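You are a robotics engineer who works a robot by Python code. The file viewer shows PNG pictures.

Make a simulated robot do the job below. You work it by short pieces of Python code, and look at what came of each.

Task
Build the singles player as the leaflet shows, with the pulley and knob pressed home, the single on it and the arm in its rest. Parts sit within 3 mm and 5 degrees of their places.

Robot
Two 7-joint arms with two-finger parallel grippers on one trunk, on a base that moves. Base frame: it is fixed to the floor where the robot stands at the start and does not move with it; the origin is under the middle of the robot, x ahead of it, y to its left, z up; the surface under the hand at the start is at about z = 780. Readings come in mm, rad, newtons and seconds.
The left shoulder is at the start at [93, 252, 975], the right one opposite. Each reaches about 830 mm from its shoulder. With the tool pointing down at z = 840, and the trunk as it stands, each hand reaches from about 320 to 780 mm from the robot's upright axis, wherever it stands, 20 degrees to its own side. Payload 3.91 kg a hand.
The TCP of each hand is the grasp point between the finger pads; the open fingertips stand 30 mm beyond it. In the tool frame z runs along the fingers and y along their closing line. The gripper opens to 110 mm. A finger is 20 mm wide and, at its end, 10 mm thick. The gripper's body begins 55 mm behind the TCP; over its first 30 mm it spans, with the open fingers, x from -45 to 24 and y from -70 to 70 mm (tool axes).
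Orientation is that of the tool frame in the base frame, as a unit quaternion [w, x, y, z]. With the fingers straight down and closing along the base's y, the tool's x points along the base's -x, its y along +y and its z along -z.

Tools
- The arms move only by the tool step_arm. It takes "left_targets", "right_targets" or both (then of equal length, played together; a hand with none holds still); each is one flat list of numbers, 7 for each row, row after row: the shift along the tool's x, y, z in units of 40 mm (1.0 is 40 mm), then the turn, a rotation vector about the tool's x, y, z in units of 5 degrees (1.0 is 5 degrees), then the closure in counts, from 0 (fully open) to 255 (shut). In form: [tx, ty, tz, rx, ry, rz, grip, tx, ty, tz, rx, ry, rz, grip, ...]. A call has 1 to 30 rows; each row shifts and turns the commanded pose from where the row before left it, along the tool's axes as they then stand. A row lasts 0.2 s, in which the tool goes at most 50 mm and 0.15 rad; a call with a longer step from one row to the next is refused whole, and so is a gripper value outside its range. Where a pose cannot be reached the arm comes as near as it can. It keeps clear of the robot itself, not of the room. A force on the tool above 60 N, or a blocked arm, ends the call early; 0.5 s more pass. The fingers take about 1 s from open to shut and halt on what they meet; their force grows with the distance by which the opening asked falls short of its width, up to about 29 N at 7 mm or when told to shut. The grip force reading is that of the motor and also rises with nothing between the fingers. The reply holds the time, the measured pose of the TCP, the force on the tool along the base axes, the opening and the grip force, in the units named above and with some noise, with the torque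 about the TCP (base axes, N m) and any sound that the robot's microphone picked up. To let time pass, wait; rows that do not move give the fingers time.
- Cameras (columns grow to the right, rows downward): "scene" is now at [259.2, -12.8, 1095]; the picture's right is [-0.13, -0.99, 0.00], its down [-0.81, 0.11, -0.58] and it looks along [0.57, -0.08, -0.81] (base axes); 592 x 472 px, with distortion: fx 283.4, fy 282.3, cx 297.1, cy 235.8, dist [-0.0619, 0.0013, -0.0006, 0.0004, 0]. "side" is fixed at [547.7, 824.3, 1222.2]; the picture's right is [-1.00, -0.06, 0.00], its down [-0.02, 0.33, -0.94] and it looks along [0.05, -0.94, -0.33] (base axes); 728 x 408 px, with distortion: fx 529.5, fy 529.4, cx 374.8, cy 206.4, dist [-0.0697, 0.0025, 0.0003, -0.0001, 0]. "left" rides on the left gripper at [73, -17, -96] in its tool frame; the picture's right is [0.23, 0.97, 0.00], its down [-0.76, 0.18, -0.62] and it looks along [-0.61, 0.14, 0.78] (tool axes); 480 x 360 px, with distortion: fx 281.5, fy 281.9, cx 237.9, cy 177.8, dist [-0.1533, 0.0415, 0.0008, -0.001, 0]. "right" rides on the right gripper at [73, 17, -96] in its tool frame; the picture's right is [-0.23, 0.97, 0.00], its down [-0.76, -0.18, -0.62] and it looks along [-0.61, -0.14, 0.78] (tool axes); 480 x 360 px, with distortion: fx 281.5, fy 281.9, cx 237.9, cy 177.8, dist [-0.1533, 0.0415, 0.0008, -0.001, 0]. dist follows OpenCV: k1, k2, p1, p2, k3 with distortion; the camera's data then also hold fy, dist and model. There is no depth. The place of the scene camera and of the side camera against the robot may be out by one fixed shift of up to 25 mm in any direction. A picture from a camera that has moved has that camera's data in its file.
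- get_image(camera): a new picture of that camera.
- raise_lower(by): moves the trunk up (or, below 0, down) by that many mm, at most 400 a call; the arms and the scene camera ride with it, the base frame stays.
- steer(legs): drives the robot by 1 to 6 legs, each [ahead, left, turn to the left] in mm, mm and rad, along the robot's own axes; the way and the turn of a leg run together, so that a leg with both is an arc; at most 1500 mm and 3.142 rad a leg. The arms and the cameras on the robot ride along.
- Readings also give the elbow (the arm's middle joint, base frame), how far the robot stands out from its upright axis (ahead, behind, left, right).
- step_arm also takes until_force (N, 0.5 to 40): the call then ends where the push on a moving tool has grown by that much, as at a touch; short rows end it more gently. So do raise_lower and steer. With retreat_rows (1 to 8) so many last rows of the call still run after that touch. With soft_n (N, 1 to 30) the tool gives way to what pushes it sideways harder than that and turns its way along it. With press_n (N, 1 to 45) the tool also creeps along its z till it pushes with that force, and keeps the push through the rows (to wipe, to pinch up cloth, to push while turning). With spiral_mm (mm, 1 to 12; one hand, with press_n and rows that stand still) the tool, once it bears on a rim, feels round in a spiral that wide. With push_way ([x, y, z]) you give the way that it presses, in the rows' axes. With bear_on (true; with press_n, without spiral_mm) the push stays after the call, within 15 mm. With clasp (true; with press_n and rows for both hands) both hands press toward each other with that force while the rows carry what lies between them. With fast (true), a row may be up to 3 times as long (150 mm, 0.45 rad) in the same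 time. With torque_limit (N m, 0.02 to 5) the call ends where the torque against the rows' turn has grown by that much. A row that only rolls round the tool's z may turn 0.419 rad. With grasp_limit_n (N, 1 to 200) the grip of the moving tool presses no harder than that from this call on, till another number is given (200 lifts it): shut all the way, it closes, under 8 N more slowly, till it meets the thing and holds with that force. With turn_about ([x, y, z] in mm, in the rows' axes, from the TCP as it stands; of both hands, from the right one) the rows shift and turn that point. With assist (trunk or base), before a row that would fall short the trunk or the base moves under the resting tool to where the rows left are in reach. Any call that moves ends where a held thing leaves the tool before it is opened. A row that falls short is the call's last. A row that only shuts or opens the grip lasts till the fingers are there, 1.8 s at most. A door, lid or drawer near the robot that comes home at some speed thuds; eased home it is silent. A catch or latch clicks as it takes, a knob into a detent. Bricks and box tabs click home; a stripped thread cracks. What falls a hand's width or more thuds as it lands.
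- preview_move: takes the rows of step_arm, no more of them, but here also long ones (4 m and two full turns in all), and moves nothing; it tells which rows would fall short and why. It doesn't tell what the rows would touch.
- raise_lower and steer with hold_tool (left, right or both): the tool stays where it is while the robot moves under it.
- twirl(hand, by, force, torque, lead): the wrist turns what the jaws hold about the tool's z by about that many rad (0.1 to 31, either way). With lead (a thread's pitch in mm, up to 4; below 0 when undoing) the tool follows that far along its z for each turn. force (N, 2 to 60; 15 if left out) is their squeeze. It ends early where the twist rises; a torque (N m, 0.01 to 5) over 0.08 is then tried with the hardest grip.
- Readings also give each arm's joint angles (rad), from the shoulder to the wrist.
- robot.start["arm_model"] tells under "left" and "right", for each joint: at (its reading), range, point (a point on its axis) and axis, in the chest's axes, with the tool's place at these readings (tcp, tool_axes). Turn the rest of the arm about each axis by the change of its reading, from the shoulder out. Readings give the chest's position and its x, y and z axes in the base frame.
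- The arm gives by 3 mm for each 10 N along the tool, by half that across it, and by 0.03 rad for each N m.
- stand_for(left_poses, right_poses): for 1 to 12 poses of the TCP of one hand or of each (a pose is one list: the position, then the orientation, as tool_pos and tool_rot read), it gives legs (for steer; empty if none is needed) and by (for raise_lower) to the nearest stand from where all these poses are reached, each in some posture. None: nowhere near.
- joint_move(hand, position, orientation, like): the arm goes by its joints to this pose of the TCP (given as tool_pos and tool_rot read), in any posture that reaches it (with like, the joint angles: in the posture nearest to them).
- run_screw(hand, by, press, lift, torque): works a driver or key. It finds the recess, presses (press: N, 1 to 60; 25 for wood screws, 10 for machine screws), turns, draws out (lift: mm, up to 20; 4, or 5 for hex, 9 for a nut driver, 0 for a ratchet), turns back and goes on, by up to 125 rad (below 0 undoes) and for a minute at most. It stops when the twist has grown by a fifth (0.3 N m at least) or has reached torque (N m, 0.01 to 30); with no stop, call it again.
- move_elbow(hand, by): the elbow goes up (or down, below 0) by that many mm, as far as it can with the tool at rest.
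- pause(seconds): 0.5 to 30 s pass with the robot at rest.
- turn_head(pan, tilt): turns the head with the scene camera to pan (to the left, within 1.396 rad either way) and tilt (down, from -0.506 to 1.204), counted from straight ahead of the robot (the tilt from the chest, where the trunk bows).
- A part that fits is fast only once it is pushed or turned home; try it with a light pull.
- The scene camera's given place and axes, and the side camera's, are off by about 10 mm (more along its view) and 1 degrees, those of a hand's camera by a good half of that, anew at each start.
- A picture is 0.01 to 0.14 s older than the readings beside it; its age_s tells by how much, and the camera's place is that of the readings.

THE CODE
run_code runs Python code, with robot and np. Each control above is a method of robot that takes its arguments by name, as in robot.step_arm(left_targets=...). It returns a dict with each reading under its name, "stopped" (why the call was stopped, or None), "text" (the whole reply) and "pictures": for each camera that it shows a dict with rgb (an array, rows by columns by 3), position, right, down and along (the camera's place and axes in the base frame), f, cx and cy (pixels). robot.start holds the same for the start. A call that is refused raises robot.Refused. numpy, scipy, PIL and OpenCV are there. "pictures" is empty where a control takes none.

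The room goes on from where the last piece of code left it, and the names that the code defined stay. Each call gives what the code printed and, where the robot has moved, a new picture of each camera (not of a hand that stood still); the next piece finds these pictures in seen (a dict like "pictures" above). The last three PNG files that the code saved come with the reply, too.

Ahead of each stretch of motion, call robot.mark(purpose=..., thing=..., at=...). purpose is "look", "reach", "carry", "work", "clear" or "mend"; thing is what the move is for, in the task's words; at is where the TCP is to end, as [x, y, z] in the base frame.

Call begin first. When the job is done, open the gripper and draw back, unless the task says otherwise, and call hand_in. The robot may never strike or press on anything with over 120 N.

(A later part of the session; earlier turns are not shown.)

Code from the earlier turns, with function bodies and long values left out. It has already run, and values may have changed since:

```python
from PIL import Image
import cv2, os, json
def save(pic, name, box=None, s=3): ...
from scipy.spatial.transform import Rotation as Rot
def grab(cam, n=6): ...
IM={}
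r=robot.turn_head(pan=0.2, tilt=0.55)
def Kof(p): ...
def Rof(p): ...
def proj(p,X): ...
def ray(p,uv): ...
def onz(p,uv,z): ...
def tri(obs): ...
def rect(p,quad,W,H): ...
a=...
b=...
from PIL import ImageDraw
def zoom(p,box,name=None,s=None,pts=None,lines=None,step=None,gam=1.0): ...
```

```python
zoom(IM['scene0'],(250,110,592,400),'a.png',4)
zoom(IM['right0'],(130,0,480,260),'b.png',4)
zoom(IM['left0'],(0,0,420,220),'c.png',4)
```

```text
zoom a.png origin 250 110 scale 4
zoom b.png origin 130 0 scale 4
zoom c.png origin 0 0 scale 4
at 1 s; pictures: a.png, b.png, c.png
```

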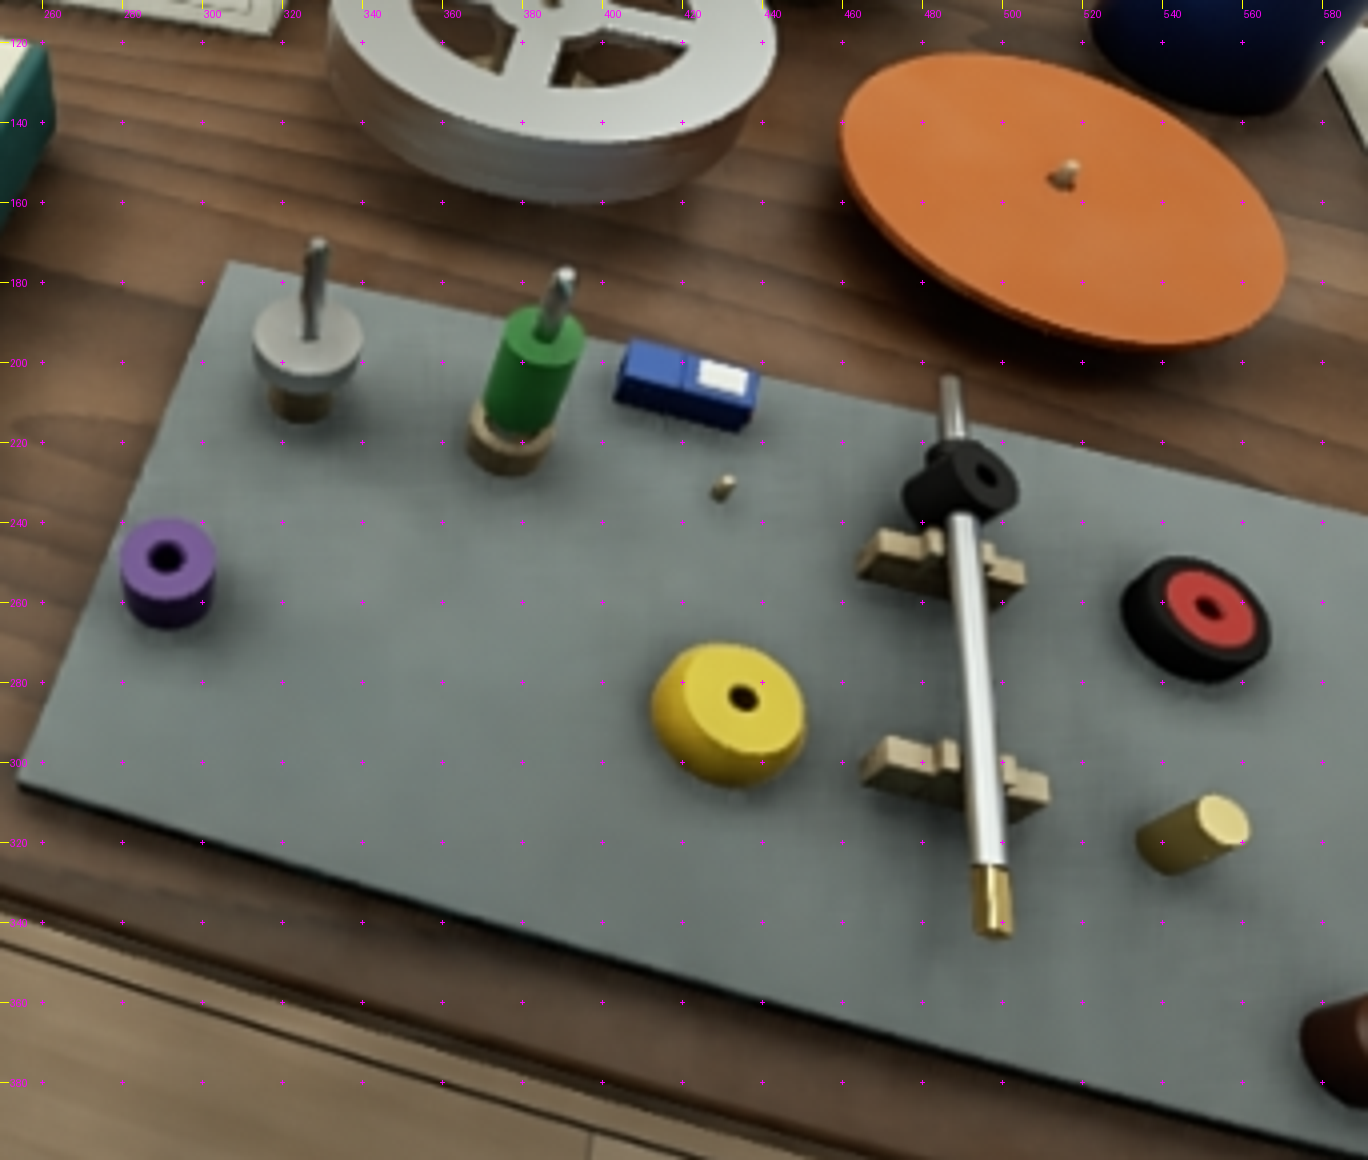

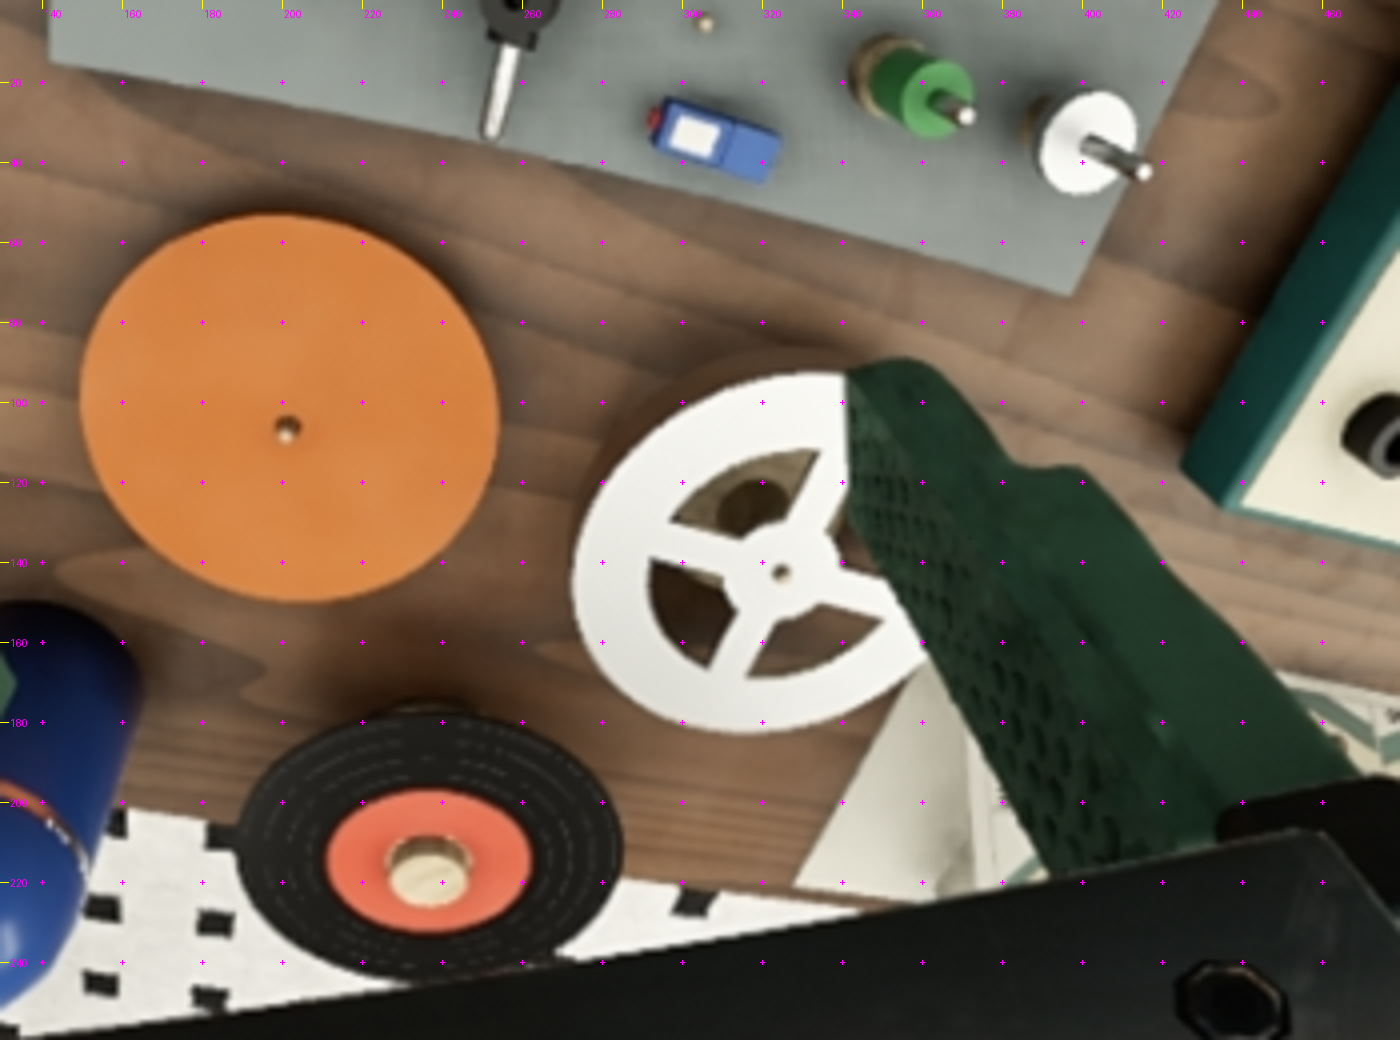

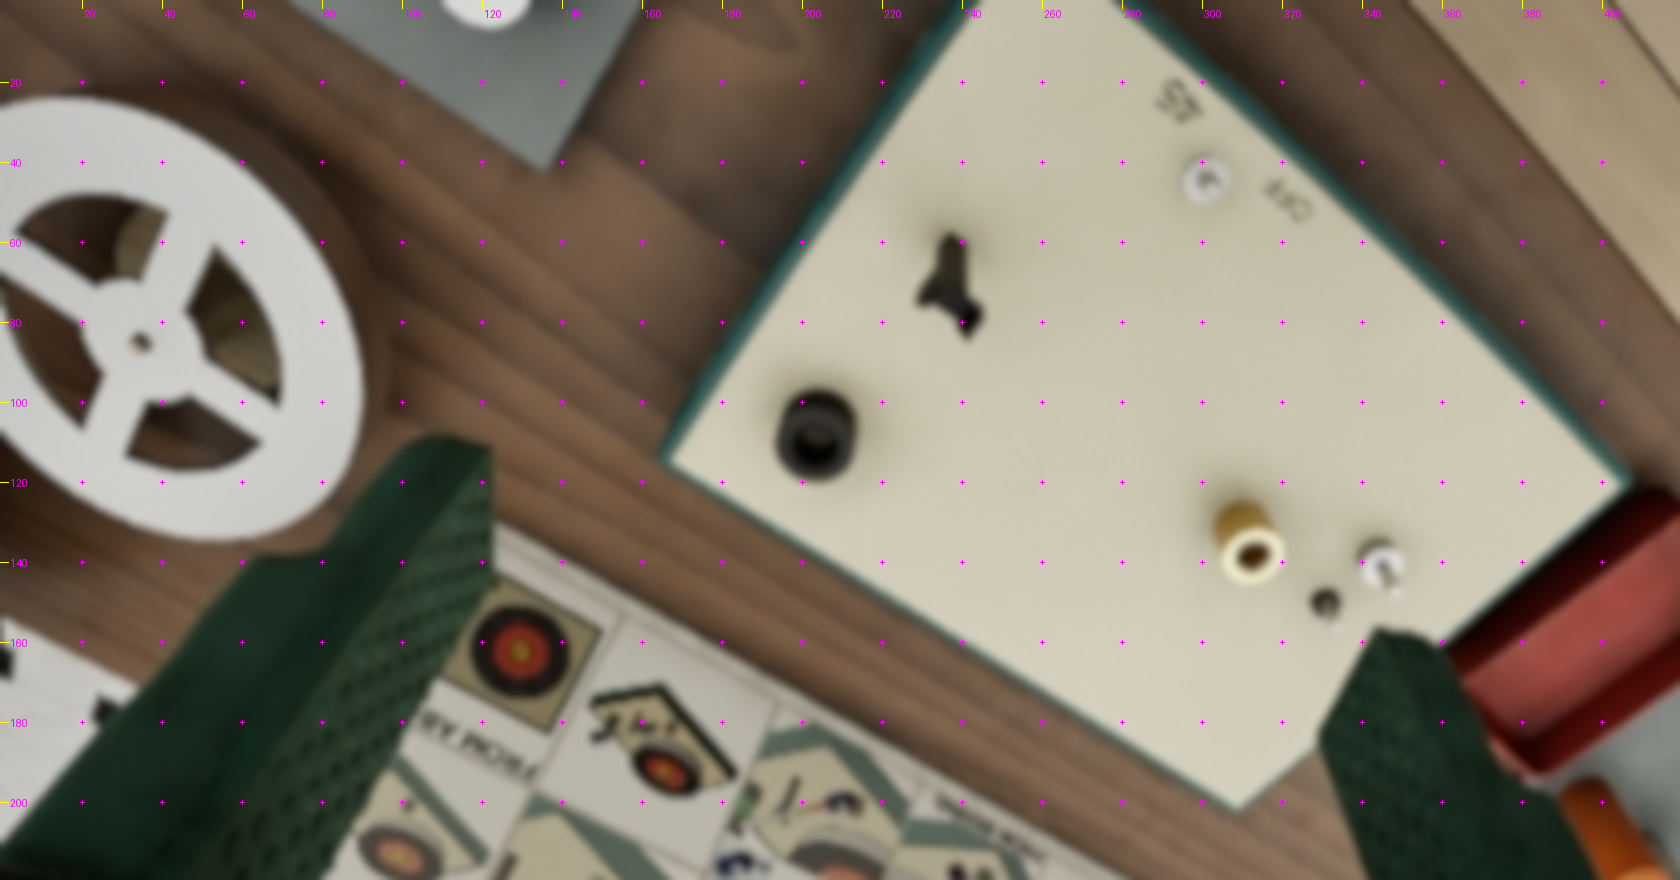

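```python
from scipy.optimize import least_squares
OBS=[]  # (image key, point name, uv, sigma)
def add(key,org,s,d,sig=0.4):
    for n,(X,Y) in d.items():
        OBS[:]=[o for o in OBS if not(o[0]==key and o[1]==n)]
        OBS.append((key,n,np.array([org[0]+X/s-.5,org[1]+Y/s-.5]),sig))
add('scene0',(0,90),5,dict(dBL=(487,46),dBR=(1288,153),dFR=(946,720),mshaft=(378,205),ipin=(288,235),bear=(497,216),sock=(1094,172),kshaft=(626,523)))
add('scene0',(250,110),4,dict(tBL=(228,261),tFL=(17,778),spin=(318,243),pil=(566,274),wt=(167,557),peg=(728,481),adap=(743,697),idl=(1209,607),pul=(1223,820),matpeg=(1072,165),hub=(986,475)))
add('side0',(240,220),5,dict(dBL=(61,546),dBR=(590,140),dFR=(1168,258),dFL=(785,781),mshaft=(501,486),ipin=(586,484),bear=(601,386),sock=(656,154),kshaft=(1013,320)))
add('side0',(290,150),5,dict(tBL=(582,520),tFL=(1102,640),tFR=(1322,297),tBR=(912,232),spin=(762,348),pil=(824,277),wt=(943,526),peg=(873,374),adap=(1053,387),idl=(991,271),pul=(1137,290),matpeg=(628,202),platpeg=(420,269),recpeg=(212,108),hub=(912,284)))
add('right0',(130,0),4,dict(tBL=(1071,295),tBR=(49,61),spin=(1144,172),pil=(967,116),peg=(706,24),matpeg=(286,436),platpeg=(784,578),recpeg=(429,880),dBR=(1240,503)))
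add('left0',(0,0),4,dict(tBL=(545,173),dBR=(671,460),dBL=(1238,809),dFL=(1619,484),bear=(1253,556),sock=(815,443),platpeg=(136,347),ipin=(1396,589),mshaft=(1335,622),kshaft=(1213,184)),0.6)
zoom(IM['scene1'],(120,210,400,420),'a.png',5)
zoom(IM['scene1'],(340,215,592,472),'b.png',4)
zoom(IM['scene0'],(320,20,592,210),'c.png',5)
```

```text
zoom a.png origin 120 210 scale 5
zoom b.png origin 340 215 scale 4
zoom c.png origin 320 20 scale 5
at 1 s; pictures: a.png, b.png, c.png
```

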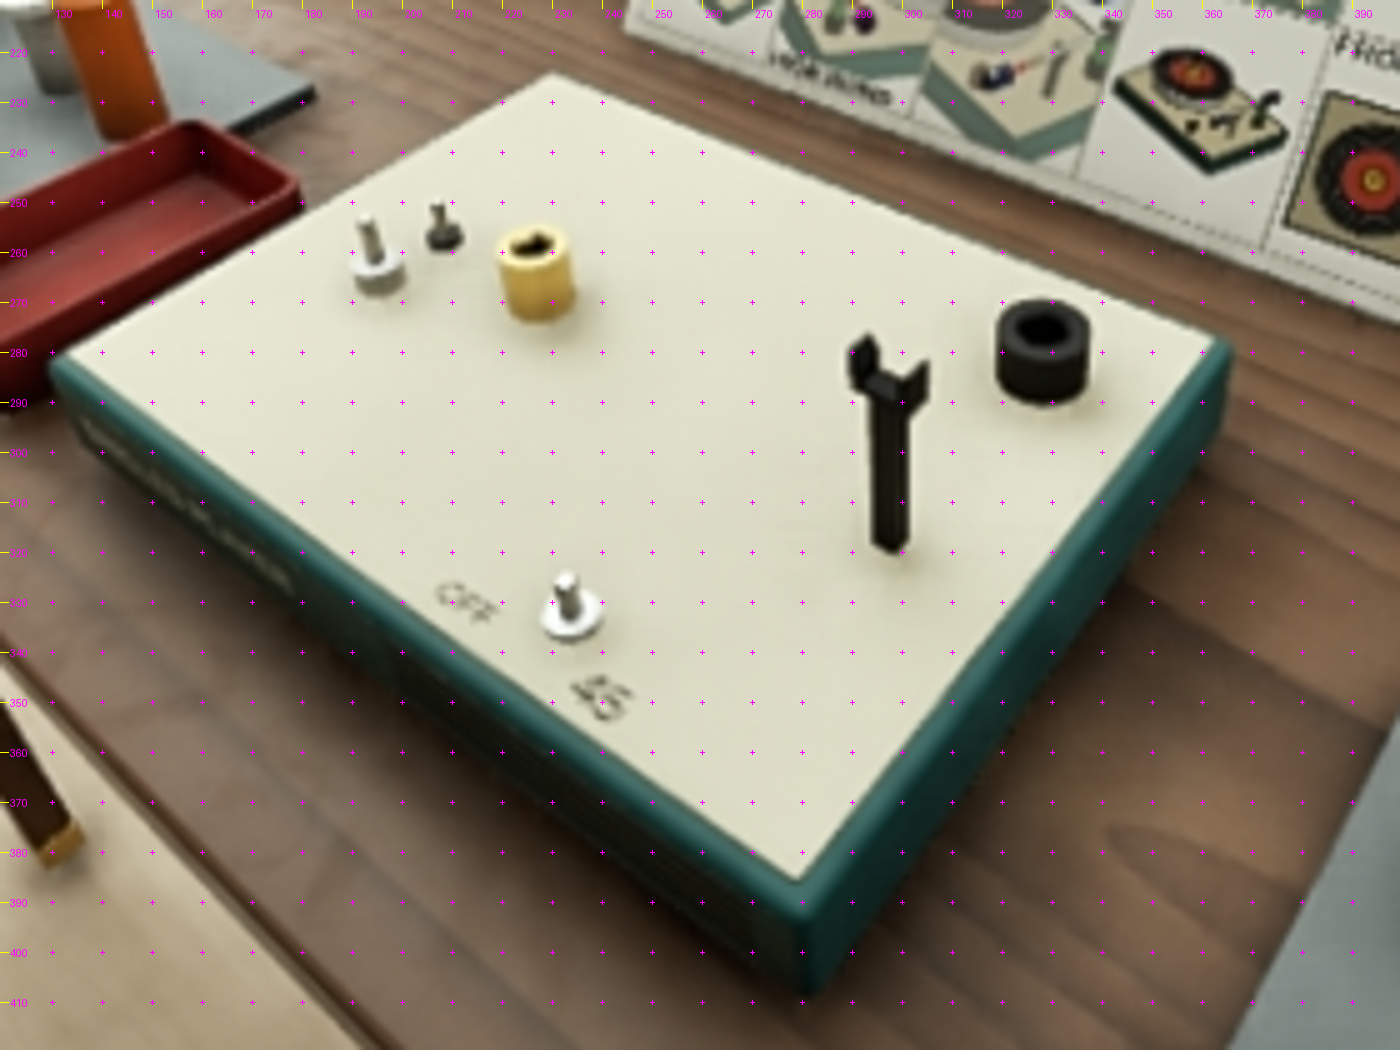

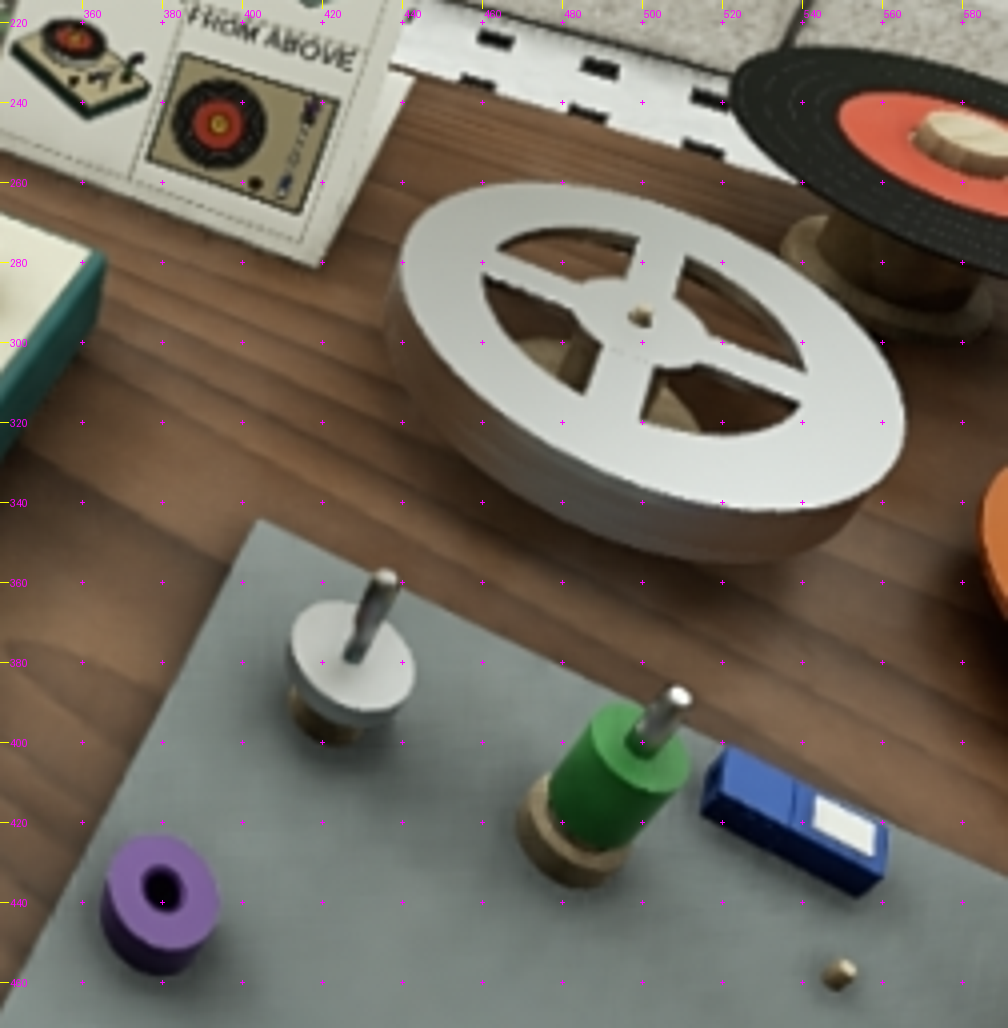

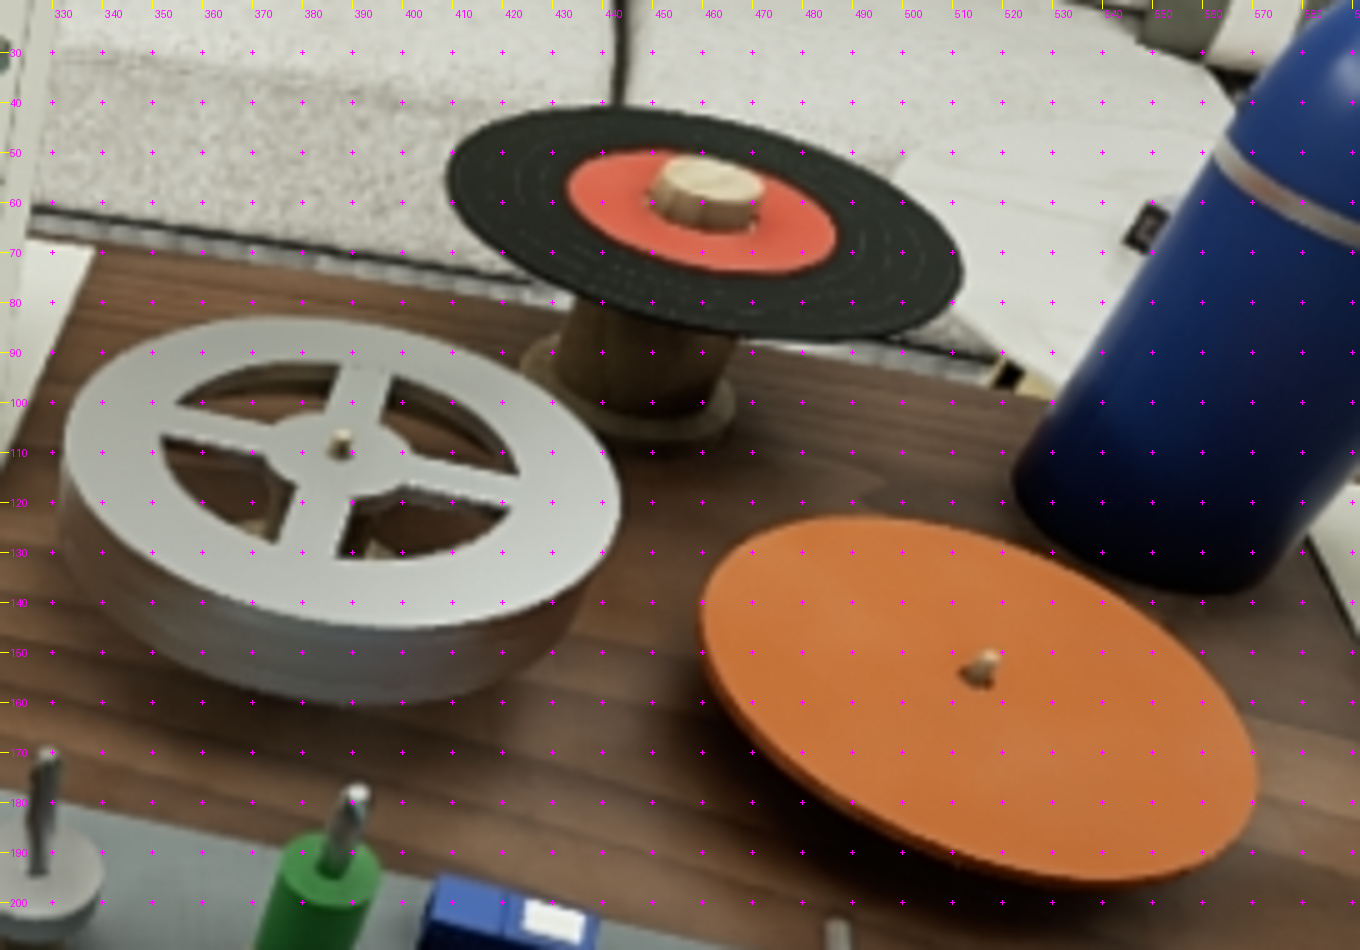

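```python
add('scene1',(120,210),5,dict(dBL=(553,71),dBR=(1215,339),dFR=(796,879),dFL=(66,353),mshaft=(438,203),ipin=(367,218),bear=(533,245),sock=(1042,330),kshaft=(566,580)))
add('scene1',(340,215),4,dict(tBL=(258,519),spin=(385,577),pil=(678,696),wt=(163,889),peg=(845,967),platpeg=(644,309)))
add('scene0',(320,20),5,dict(platpeg=(342,433),recpeg=(712,179)))
CAL={c:np.zeros(6) for c in ['scene','side','left','right']}
SHIFT={'scene':np.zeros(3)}
IMC={}  # per image correction
def camof(key):
    for c in CAL:
        if key.startswith(c): return c
def corr(p,cam,cal=None,shift=None,extra=None):
    cal=CAL[cam] if cal is None else cal
    if extra is not None: cal=cal+extra
    R=Rof(p); q=dict(p)
    q['position']=p['position']+R.T@cal[:3]
    if cam=='scene': q['position']=q['position']+(SHIFT['scene'] if shift is None else shift)
    R2=Rot.from_rotvec(np.radians(cal[3:])).as_matrix().T@R
    q['right'],q['down'],q['along']=R2
    return q
def C(key): return corr(IM[key],camof(key),extra=IMC.get(key))
def fproj(p,X):
    Xc=(np.atleast_2d(X)-p['position'])@np.array([p['right'],p['down'],p['along']]).T
    x=Xc[:,0]/Xc[:,2];y=Xc[:,1]/Xc[:,2];r2=x*x+y*y;k1,k2,p1,p2,k3=p['dist']
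    g=1+k1*r2+k2*r2*r2
    return np.c_[p['f']*(x*g+2*p1*x*y+p2*(r2+2*x*x))+p['cx'],p['fy']*(y*g+p1*(r2+2*y*y)+2*p2*x*y)+p['cy']]
PT={}
LEVEL=[['dBL','dBR','dFR','dFL'],['tBL','tFL','tBR','tFR']]
PRI=[('tBL',2,785,3)]
def BA(verbose=True):
    names=sorted(set(o[1] for o in OBS)); keys=sorted(set(o[0] for o in OBS)); cams=list(CAL)
    for n in names:
        if n not in PT:
            ob=[(C(o[0]),o[2]) for o in OBS if o[1]==n]
            PT[n]=onz(ob[0][0],ob[0][1],800)[0]
    x0=np.r_[np.concatenate([CAL[c] for c in cams]),SHIFT['scene'],np.concatenate([IMC.get(k,np.zeros(6)) for k in keys]),np.concatenate([PT[n] for n in names])]
    nk=len(keys); idx={n:i for i,n in enumerate(names)}
    G={k:([idx[o[1]] for o in OBS if o[0]==k],np.array([o[2] for o in OBS if o[0]==k]),np.array([o[3] for o in OBS if o[0]==k])) for k in keys}
    def res(x):
        cal=x[:24].reshape(4,6); sh=x[24:27]; ex=x[27:27+6*nk].reshape(nk,6); X=x[27+6*nk:].reshape(-1,3)
        r=[]
        for j,k in enumerate(keys):
            c=camof(k); q=corr(IM[k],c,cal[cams.index(c)],sh,ex[j]); ii,uv,sg=G[k]
            r.append(((fproj(q,X[ii])-uv)/sg[:,None]).ravel())
        for j,k in enumerate(keys):
            r.append(ex[j]/IM[k].get('sig',np.array([.2,.2,.2,.05,.05,.05])))
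        for i,c in enumerate(cams):
            s={'scene':[7,7,10,.8,.8,.8],'side':[16,16,18,.8,.8,.8]}.get(c,[3.5,3.5,5,.45,.45,.45])
            r.append(cal[i]/s)
        r.append(sh/13)
        for L in LEVEL:
            z=X[[idx[n] for n in L if n in idx],2]; r.append((z-z.mean())/0.1)
        r.append(np.array([(X[idx[n],a]-v)/s for n,a,v,s in PRI]))
        r.append((X[:,2]-810)/300)
        return np.concatenate(r)
    s=least_squares(res,x0,loss='soft_l1',f_scale=2.)
    x=s.x; cov=np.linalg.inv(s.jac.T@s.jac); sd=np.sqrt(np.diag(cov))
    for i,c in enumerate(cams): CAL[c]=x[6*i:6*i+6]; print(c,CAL[c].round(2),sd[6*i:6*i+6].round(2))
    SHIFT['scene']=x[24:27]; print('shift',SHIFT)
    for j,k in enumerate(keys): IMC[k]=x[27+6*j:33+6*j]
    for i,n in enumerate(names):
        a=27+6*nk+3*i; PT[n]=x[a:a+3]
        if verbose: print(n,PT[n].round(1),sd[a:a+3].round(1),{o[0]:tuple((fproj(C(o[0]),PT[n])[0]-o[2]).round(1).tolist()) for o in OBS if o[1]==n and np.abs(fproj(C(o[0]),PT[n])[0]-o[2]).max()>0.6})
    print('cost',s.cost,len(s.fun))
np.set_printoptions(suppress=True,linewidth=160)
BA()
```

```text
scene [ 2.72  4.17 10.52 -1.36 -0.31  0.49] [5.23 3.41 3.38 0.16 0.16 0.15]
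side [  2.59  12.27 -15.1   -0.67  -0.55  -0.09] [4.74 3.19 8.7  0.12 0.21 0.15]
left [ 0.8  -1.14  0.31  0.3  -0.2  -0.06] [2.93 2.9  3.06 0.33 0.25 0.2 ]
right [-0.74  1.09  3.72 -0.72 -0.18  0.25] [3.02 2.83 3.32 0.31 0.25 0.2 ]
shift {'scene': array([ -8.52486554,  -1.65566904, -13.23615851])}
adap [ 352.8 -172.8  803.5] [3.4 3.  3. ] {}
bear [607.1 204.7 848.7] [3.7 3.8 2.7] {}
dBL [745.2 259.4 826.4] [4.5 4.3 2.8] {}
dBR [629.5  -7.8 826.3] [3.8 3.  2.8] {'side0': (0.7, -0.4)}
dFL [552.3 343.1 826.4] [3.6 4.7 2.8] {}
dFR [436.9  75.7 826.4] [3.2 3.1 2.8] {}
hub [ 402.3 -263.9  815.1] [3.4 3.4 3. ] {}
idl [ 358.3 -320.4  800.9] [3.5 3.8 3.2] {}
ipin [605.7 260.7 852.2] [3.7 4.1 2.7] {}
kshaft [490.5 147.1 842. ] [3.3 3.4 2.7] {}
matpeg [ 526.8 -373.5  814. ] [3.7 3.7 2.9] {}
mshaft [629.3 249.  843.3] [3.8 4.1 2.7] {}
peg [ 423.8 -201.6  795.7] [3.4 2.9 2.9] {}
pil [ 451.9 -141.9  861.5] [3.3 2.8 2.6] {}
platpeg [ 615.5 -199.5  840. ] [3.8 3.  2.7] {}
pul [ 299.8 -277.4  808.8] [3.5 3.6 3.2] {}
recpeg [ 726.3 -366.8  859.4] [4.6 3.8 2.8] {}
sock [602.9  43.7 844. ] [3.7 3.1 2.7] {}
spin [479.7 -82.  854.3] [3.3 2.8 2.6] {}
tBL [545.6 -69.2 787. ] [3.5 2.9 2.9] {}
tBR [ 384.2 -416.2  787. ] [3.6 4.  2.9] {}
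tFL [364.4  15.6 787. ] [3.3 3.  2.9] {}
tFR [ 201.4 -333.6  787. ] [4.2 5.1 2.9] {}
wt [414.7 -31.2 806.3] [3.3 2.9 2.9] {}
cost 20.173710222048303 248
at 1 s; pictures: none, as the robot has not moved
```

```python
from scipy.ndimage import map_coordinates, gaussian_filter
def circ(c,r,a0=0,a1=360,n=60):
    t=np.radians(np.linspace(a0,a1,n)); return np.array(c,float)+r*np.c_[np.cos(t),np.sin(t),0*t]
def edges(p,uv,nrm,w=2.5):
    s=np.arange(-w-.5,w+.51,.1); pts=uv[:,None,:]+s[None,:,None]*nrm[:,None,:]
    im=p['rgb'].astype(float)
    pr=np.stack([map_coordinates(im[...,k],[pts[...,1],pts[...,0]],order=3,mode='nearest') for k in range(3)],-1)
    g=np.linalg.norm(pr[:,10:]-pr[:,:-10],axis=2); ss=s[5:-5]
    j=g.argmax(1); ok=(j>0)&(j<len(ss)-1)
    H,W=im.shape[:2]; ok&=(uv[:,0]>3)&(uv[:,0]<W-4)&(uv[:,1]>3)&(uv[:,1]<H-4)
    return uv+ss[j][:,None]*nrm, g.max(1)*ok
def fitcurves(fn,x0,ws=(4,2.5,1.5),pri=None,thr=12):
    # fn(x)-> list of (pic, Nx3 polyline)
    x=np.array(x0,float)
    for w in ws:
        E=[]
        for p,X in fn(x):
            uv=fproj(p,X); t=np.gradient(uv,axis=0); t/=np.linalg.norm(t,axis=1,keepdims=True); n=np.c_[-t[:,1],t[:,0]]
            e,g=edges(p,uv,n,w); E.append((e,n,g>thr))
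        def res(x):
            r=[(((fproj(p,X)-e)*n).sum(1))[m] for (p,X),(e,n,m) in zip(fn(x),E)]
            if pri: r.append(np.array([(x[i]-v)/s for i,v,s in pri]*10))
            return np.concatenate(r)
        s=least_squares(res,x,loss='cauchy',f_scale=0.4); x=s.x
    print('fit',x.round(2),'n',len(s.fun),'mad',np.median(np.abs(s.fun)).round(2))
    return x
S0,S1,D0,R0,L0=[C(k) for k in ['scene0','scene1','side0','right0','left0']]
mat=fitcurves(lambda x:[(p,circ(x[:3],x[3])) for p in (S0,R0,D0)],[527,-373,808,74])
plat=fitcurves(lambda x:[(p,circ(x[:3],x[3])) for p in (S0,S1,R0,D0,L0)],[615.5,-199.5,835,77])
rec=fitcurves(lambda x:[(p,circ(x[:3],x[3])) for p in (S0,S1,R0,D0)]+[(p,circ(x[:3],x[4])) for p in (S0,S1,R0,D0)],[726,-367,850,87,46])
hd=np.radians(-25); U=np.array([np.cos(hd),np.sin(hd),0]); V=np.array([-np.sin(hd),np.cos(hd),0]); Z=np.array([0,0,1.])
uvz=lambda X: np.round(np.atleast_2d(X)@np.array([U,V,Z]).T,1)
for n in PT: print(n,uvz(PT[n]))
print('lamp leaflet corner',uvz(onz(D0,(430,183),782)), uvz(onz(R0,(103,99),782)),uvz(onz(R0,(0,85),782)))
print('leaflet corners',uvz(onz(S0,(317,118),782)),uvz(onz(S0,(116,90),782)), uvz(tri([(S1,np.array((477,110))),(D0,np.array((265,108)))])[0]),uvz(tri([(S1,np.array((278,94))),(D0,np.array((60,152)))])[0]))
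print('bottle',uvz(onz(S0,(555,138),782)),uvz(onz(D0,(375,188),782)),uvz(onz(R0,(140,150),782)))
print('table edge',uvz(onz(S0,(250,331),782)),uvz(onz(S0,(0,244),782)),uvz(onz(D0,(455,407),782)))
print('knob',uvz(onz(D0,(540.3,206.7),806)),onz(D0,(540.3,206.7),806))
print('legs',uvz(onz(S0,(77,306),0)),uvz(onz(D0,(559,351),0)))
print('wheel',onz(S0,(365,460),150))
L=lambda p:[fproj(p,circ(x[:3],x[3])) for x in (mat,plat,rec)]
zoom(S0,(320,20,592,210),'a.png',5,lines=L(S0))
zoom(D0,(380,0,728,408),'b.png',3)
```

```text
fit [ 526.68 -373.51  806.34   79.12] n 173 mad 0.11
fit [ 616.17 -200.22  833.83   81.25] n 268 mad 0.19
fit [ 726.74 -367.13  849.11   88.41   45.9 ] n 413 mad 0.29
adap [[392.8  -7.5 803.5]]
bear [[463.7 442.1 848.7]]
dBL [[565.8 550.  826.4]]
dBR [[573.8 259.  826.3]]
dFL [[355.6 544.4 826.4]]
dFR [[364.  253.2 826.4]]
hub [[476.2 -69.2 815.1]]
idl [[ 460.2 -138.9  800.9]]
ipin [[438.8 492.3 852.2]]
kshaft [[382.4 340.6 842. ]]
matpeg [[ 635.3 -115.9  814. ]]
mshaft [[465.1 491.6 843.3]]
peg [[469.3  -3.6 795.7]]
pil [[469.5  62.4 861.5]]
platpeg [[642.2  79.3 840. ]]
pul [[ 388.9 -124.7  808.8]]
recpeg [[813.2 -25.5 859.4]]
sock [[528.  294.4 844. ]]
spin [[469.4 128.4 854.3]]
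tBL [[523.8 167.9 787. ]]
tBR [[ 524.1 -214.9  787. ]]
tFL [[323.7 168.1 787. ]]
tFR [[ 323.5 -217.2  787. ]]
wt [[389.  147.  806.3]]
lamp leaflet corner [[ 663.7 -277.5  782. ]] [[ 662.6 -277.5  782. ]] [[ 664.3 -456.   782. ]]
leaflet corners [[670.2 191.1 782. ]] [[662.7 614.9 782. ]] [[ 818.6  194.8 1044.8]] [[ 813.1  615.2 1047.6]]
bottle [[ 746.8 -215.5  782. ]] [[ 773.8 -168.3  782. ]] [[ 752.4 -216.5  782. ]]
table edge [[297.5 162.4 782. ]] [[296.5 524.2 782. ]] [[293.8 512.5 782. ]]
knob [[ 345.5 -163.5  806. ]] [[ 244.06015426 -294.19944302  806.        ]]
legs [[ 333.4 1074.6    0. ]] [[ 332.  -834.4    0. ]]
wheel [[ 138.56541386 -172.84777474  150.        ]]
zoom a.png origin 320 20 scale 5
zoom b.png origin 380 0 scale 3
at 1 s; pictures: a.png, b.png
```

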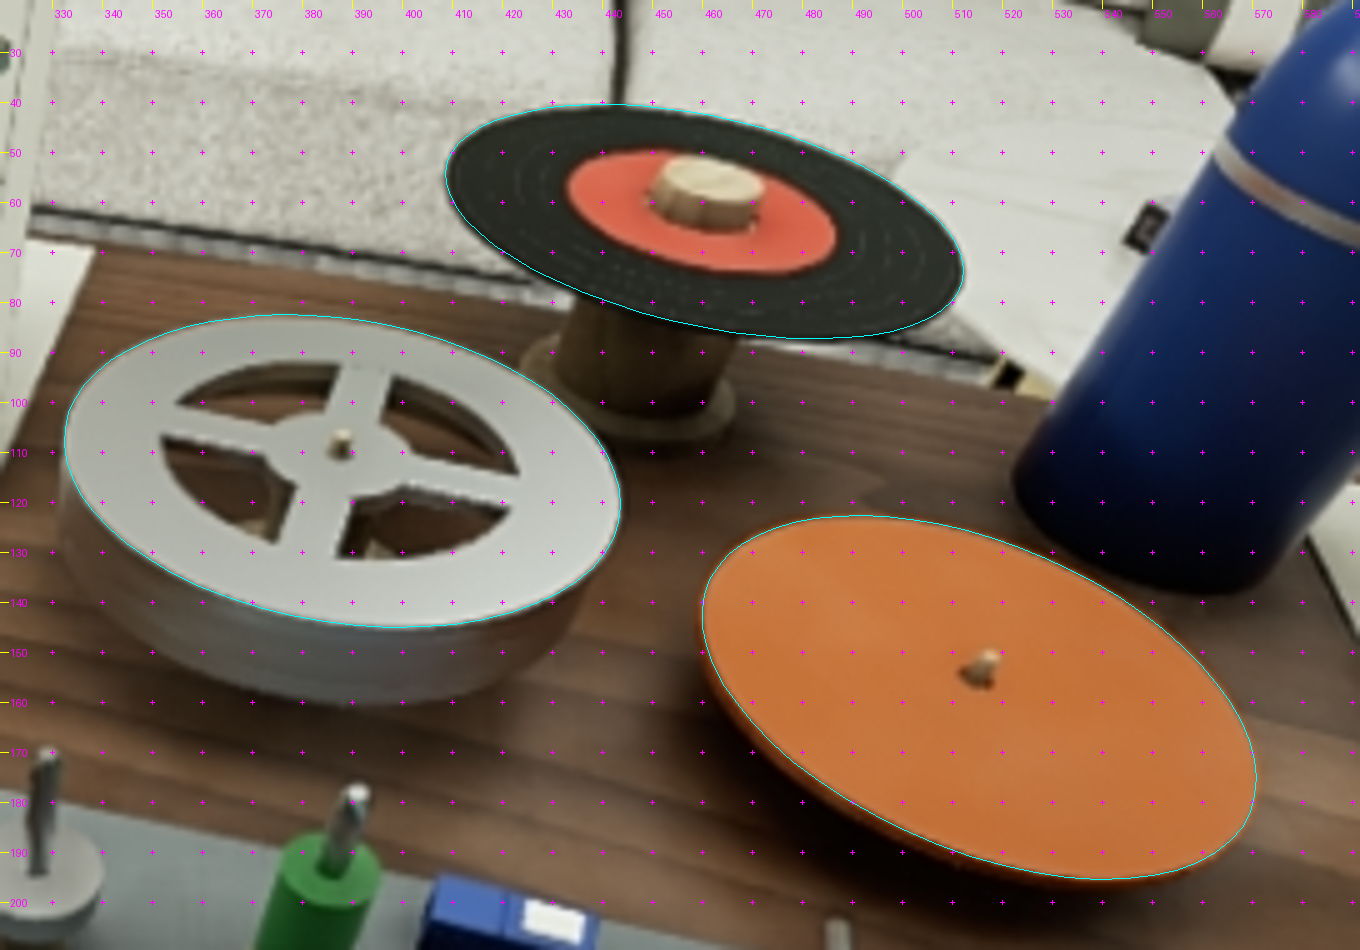

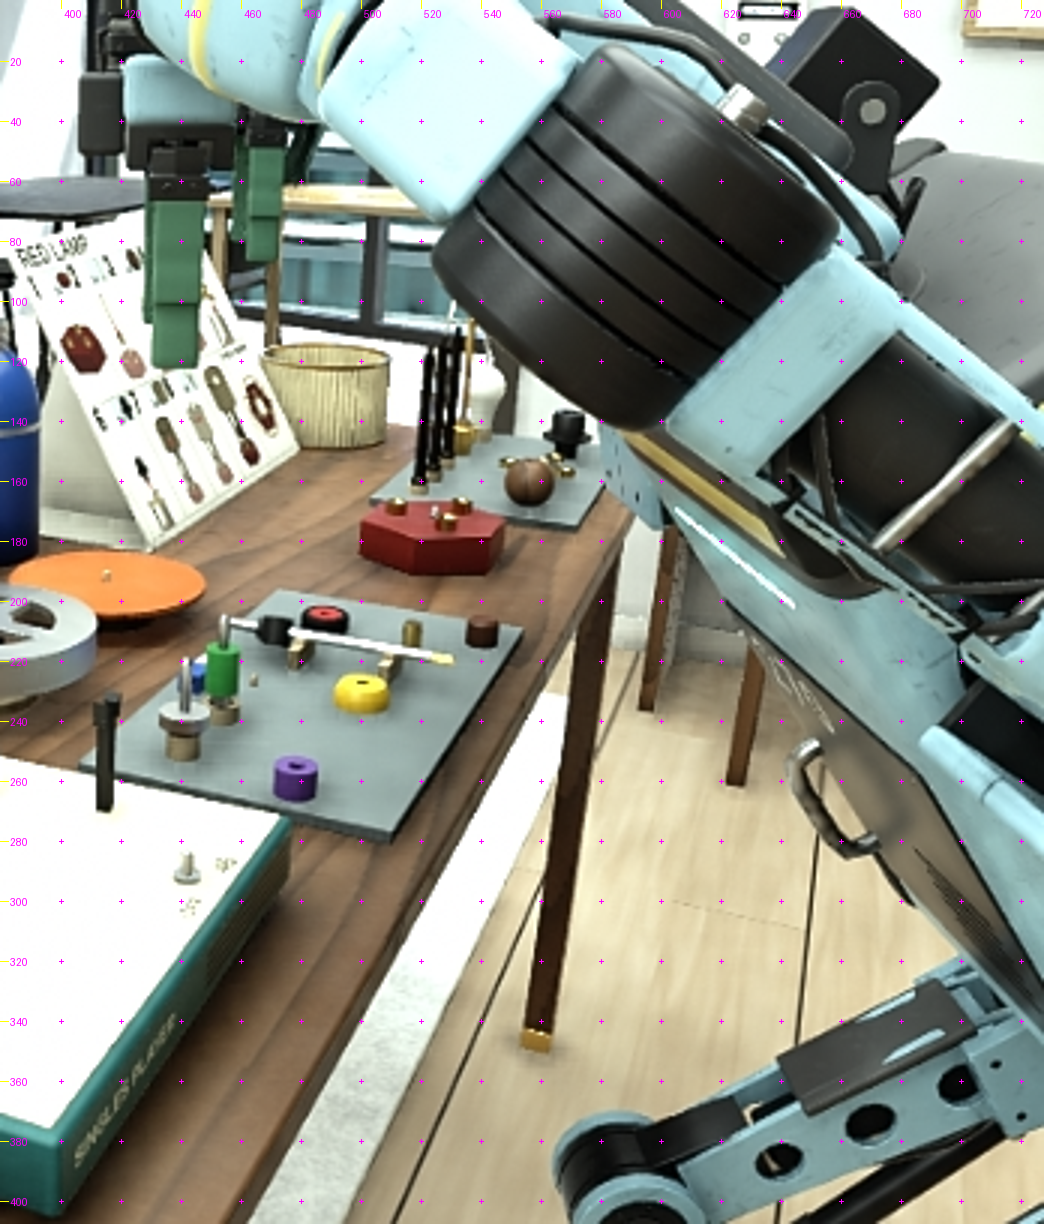

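```python
AM=robot.start['arm_model']
def rod(a,t):
    K=np.array([[0,-a[2],a[1]],[a[2],0,-a[0]],[-a[1],a[0],0]]); return np.eye(3)+np.sin(t)*K+(1-np.cos(t))*K@K
AMN={h:{k:np.array(v,float) for k,v in AM[h].items()} for h in AM}
for h in AMN: AMN[h]['axis']/=np.linalg.norm(AMN[h]['axis'],axis=1,keepdims=True)
def FK(h,q,ch):
    m=AMN[h]; cp,cR=ch; R=cR.copy(); t=cp.copy(); pts=[]; ax=[]
    for i in range(7):
        pts.append(R@m['point'][i]+t); ax.append(R@m['axis'][i])
        Ri=rod(m['axis'][i],q[i]-m['at'][i]); ti=m['point'][i]-Ri@m['point'][i]
        t=R@ti+t; R=R@Ri
    return R@m['tcp']+t, R@m['tool_axes'].T, np.array(pts), np.array(ax)
def chest(r): return np.array(r['chest position'],float), np.array(r['chest axes'],float).T
CH0=chest(robot.start)
def chest_at(u,v,head):
    Rz=rod(Z,np.radians(head)); return u*U+v*V+Rz@CH0[0], Rz@CH0[1]
def IK(h,p,R,q0,ch,it=60,mid=0.02):
    q=np.array(q0,float); lo,hi=AMN[h]['range'].T
    for i in range(it):
        P,RR,pts,ax=FK(h,q,ch)
        e=np.r_[(p-P)/300,Rot.from_matrix(R@RR.T).as_rotvec()]
        J=np.r_[np.cross(ax,P-pts).T/300,ax.T]
        Jp=J.T@np.linalg.inv(J@J.T+2e-3*np.eye(6))
        g=-((q-(lo+hi)/2)/((hi-lo)/2))**5*mid*5*(i<it-10)
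        dq=Jp@e+(np.eye(7)-Jp@J)@g
        dq*=min(1,0.3/max(1e-9,np.abs(dq).max()))
        q=np.clip(q+dq,lo,hi)
    return q,np.linalg.norm(e[:3])*300,np.degrees(np.linalg.norm(e[3:])),np.minimum(q-lo,hi-q).min()
W=lambda u,v,z: u*U+v*V+z*Z
def Rdown(yaw=0,tilt=0):
    # yaw (deg) relative to table; tilt>0: fingers point towards tool -x (away from camera side)
    return rod(Z,hd+np.radians(yaw))@np.array([[-1,0,0],[0,1,0],[0,0,-1.]])@rod(np.array([0,1.,0]),-np.radians(tilt))
def quat(R): x,y,z,w=Rot.from_matrix(R).as_quat(); return [float(w),float(x),float(y),float(z)]
def Rq(q): return Rot.from_quat([q[1],q[2],q[3],q[0]]).as_matrix()
qR=np.array(robot.start['right_joint angles']); qL=np.array(robot.start['left_joint angles'])
print(FK('right',qR,CH0)[:2],FK('left',qL,CH0)[0]); print(FK('right',qR,CH0)[2].round(0)); print(FK('left',qL,CH0)[2].round(0))
poses={'pul':(W(389,-125,825),Rdown()),'msh':(W(465,492,870),Rdown()),'idl':(W(460,-139,820),Rdown()),'spin':(W(469,128,845),Rdown()),'plat':(W(642,79,855),Rdown(-45)),'bear':(W(464,442,885),Rdown(45)),'knob':(W(345,-163,825),Rdown()),'sock':(W(528,294,900),Rdown()),'wt':(W(389,147,825),Rdown())}
for st in [(0,330,-25),(0,300,-15),(0,250,0),(40,330,-25)]:
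    ch=chest_at(*st); print(st); q=qR
    for n,(p,R) in poses.items():
        q,ep,er,mg=IK('right',p,R,q,ch); print('  ',n,q.round(2),round(ep,1),round(mg,2),'elbow',uvz(FK('right',q,ch)[2][3]))
```

```text
(array([ 430.8258377 , -294.21002262, 1106.84922346]), array([[-0.99991496, -0.00015352,  0.00030558],
       [-0.00021358,  0.9999999 , -0.00041707],
       [-0.00030549, -0.0004365 , -0.99991488]])) [ 505.71958141   69.6535686  1105.76823585]
[[  93. -182.  975.]
 [  93. -252.  975.]
 [ 112. -318. 1048.]
 [ 179. -457. 1225.]
 [ 265. -417. 1264.]
 [ 431. -294. 1297.]
 [ 431. -294. 1242.]]
[[  93.  182.  975.]
 [  93.  252.  975.]
 [ 175.  277. 1026.]
 [ 371.  308. 1153.]
 [ 429.  242. 1207.]
 [ 506.   69. 1296.]
 [ 506.   69. 1241.]]
(0, 330, -25)
   pul [ 0.29  1.5   0.53  2.14  1.61 -1.75  0.54] 0.0 0.26 elbow [[ 115.  -255.5  959.1]]
   msh [-0.66  2.57  1.53  1.68  1.82 -1.48  1.75] 293.0 0.0 elbow [[ 379.2  -78.6 1049.9]]
   idl [-0.28  1.75  0.96  1.88  1.68 -1.56  0.45] 0.0 0.45 elbow [[ 170.4 -245.7 1011.3]]
   spin [-0.39  2.37  1.11  2.05  1.88 -1.34  1.15] 0.0 0.2 elbow [[ 320.9 -136.1 1094.9]]
   plat [-0.6   2.57  1.22  1.26  1.88 -1.5   1.41] 2.7 0.0 elbow [[ 376.1  -80.1 1058.4]]
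   bear [-0.63  2.57  1.54  1.71  1.86 -1.5   0.89] 238.3 0.0 elbow [[ 376.4  -78.6 1060. ]]
   knob [-0.44  1.35  1.29  2.18  1.6  -1.79  0.41] 0.0 0.22 elbow [[  57.8 -253.6  947.5]]
   sock [-0.62  2.57  1.5   1.62  1.86 -1.59  1.3 ] 111.0 0.0 elbow [[ 375.4  -78.6 1063.2]]
   wt [-0.39  2.34  1.13  2.34  1.81 -1.3   1.42] 0.0 0.17 elbow [[ 316.1 -143.2 1090.9]]
(0, 300, -15)
   pul [-0.45  1.24  1.34  2.29  1.61 -1.84  0.59] 0.0 0.17 elbow [[ 125.8 -263.7  933. ]]
   msh [-0.68  2.57  1.53  1.65  1.81 -1.51  1.79] 246.2 0.0 elbow [[ 445.5  -36.4 1045.7]]
   idl [-0.39  1.43  1.2   2.04  1.58 -1.75  0.52] 0.0 0.26 elbow [[ 182.5 -262.8  956.1]]
   spin [-0.27  2.19  1.    2.2   1.86 -1.35  1.29] 0.0 0.31 elbow [[ 356.9 -153.7 1093. ]]
   plat [-0.44  2.34  1.03  1.49  1.92 -1.43  1.54] 0.0 0.22 elbow [[ 399.8 -109.3 1078.8]]
   bear [-0.64  2.57  1.53  1.7   1.85 -1.53  0.95] 188.9 0.0 elbow [[ 442.3  -36.9 1057.8]]
   knob [-0.65  1.06  1.55  2.31  1.62 -1.82  0.42] 0.0 0.19 elbow [[  60.8 -256.   938.8]]
   sock [-0.55  2.57  1.43  1.71  1.9  -1.56  1.39] 42.1 0.0 elbow [[ 435.5  -38.4 1078.6]]
   wt [-0.29  2.2   1.04  2.47  1.8  -1.3   1.57] 0.0 0.04 elbow [[ 360.8 -150.9 1090.9]]
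(0, 250, 0)
   pul [-0.75  0.83  1.66  2.45  1.66 -1.8   0.58] 0.0 0.06 elbow [[ 123.4 -265.   943.7]]
   msh [-0.69  2.57  1.52  1.62  1.8  -1.55  1.85] 170.3 0.0 elbow [[ 518.    40.7 1042.9]]
   idl [-0.67  1.03  1.55  2.23  1.59 -1.8   0.56] 0.0 0.2 elbow [[ 190.6 -271.5  938.4]]
   spin [-0.21  1.88  1.01  2.39  1.8  -1.52  1.5 ] 0.0 0.12 elbow [[ 416.8 -176.1 1044.8]]
   plat [-0.14  2.02  0.77  1.75  1.87 -1.44  1.7 ] 0.0 0.54 elbow [[ 433.6 -146.7 1075.4]]
   bear [-0.63  2.57  1.51  1.72  1.85 -1.56  1.05] 111.0 0.0 elbow [[ 514.4   39.  1058.1]]
   knob [-0.82  0.62  1.71  2.45  1.67 -1.76  0.37] 0.0 0.06 elbow [[  53.4 -242.9  953. ]]
   sock [-0.39  2.44  1.25  1.88  1.96 -1.48  1.54] 0.0 0.12 elbow [[ 490.5  -12.  1105.2]]
   wt [-0.11  1.98  0.89  2.51  1.79 -1.35  1.78] 43.6 0.0 elbow [[ 424.9 -156.3 1075.6]]
(40, 330, -25)
   pul [-0.12  1.39  1.    2.26  1.6  -1.82  0.55] 0.0 0.19 elbow [[ 119.6 -254.2  937.8]]
   msh [-0.64  2.57  1.54  1.78  1.84 -1.45  1.85] 280.1 0.0 elbow [[ 417.2  -78.6 1057.5]]
   idl [-0.29  1.61  1.03  2.01  1.63 -1.64  0.48] 0.0 0.37 elbow [[ 174.6 -253.9  986.4]]
   spin [-0.34  2.32  1.09  2.2   1.88 -1.33  1.25] 0.0 0.24 elbow [[ 346.3 -147.5 1100.6]]
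   plat [-0.52  2.48  1.15  1.48  1.9  -1.45  1.52] 0.0 0.08 elbow [[ 395.7 -104.8 1073.5]]
   bear [-0.6   2.57  1.54  1.82  1.88 -1.47  0.99] 225.0 0.0 elbow [[ 413.7  -78.6 1068.6]]
   knob [-0.54  1.23  1.42  2.28  1.61 -1.81  0.38] 0.0 0.19 elbow [[  57.4 -246.   939.9]]
   sock [-0.58  2.57  1.5   1.76  1.89 -1.56  1.4 ] 90.4 0.0 elbow [[ 412.5  -78.6 1072.1]]
   wt [-0.36  2.32  1.13  2.47  1.81 -1.28  1.53] 0.0 0.04 elbow [[ 348.3 -148.  1096.3]]
at 1 s; pictures: none, as the robot has not moved
```

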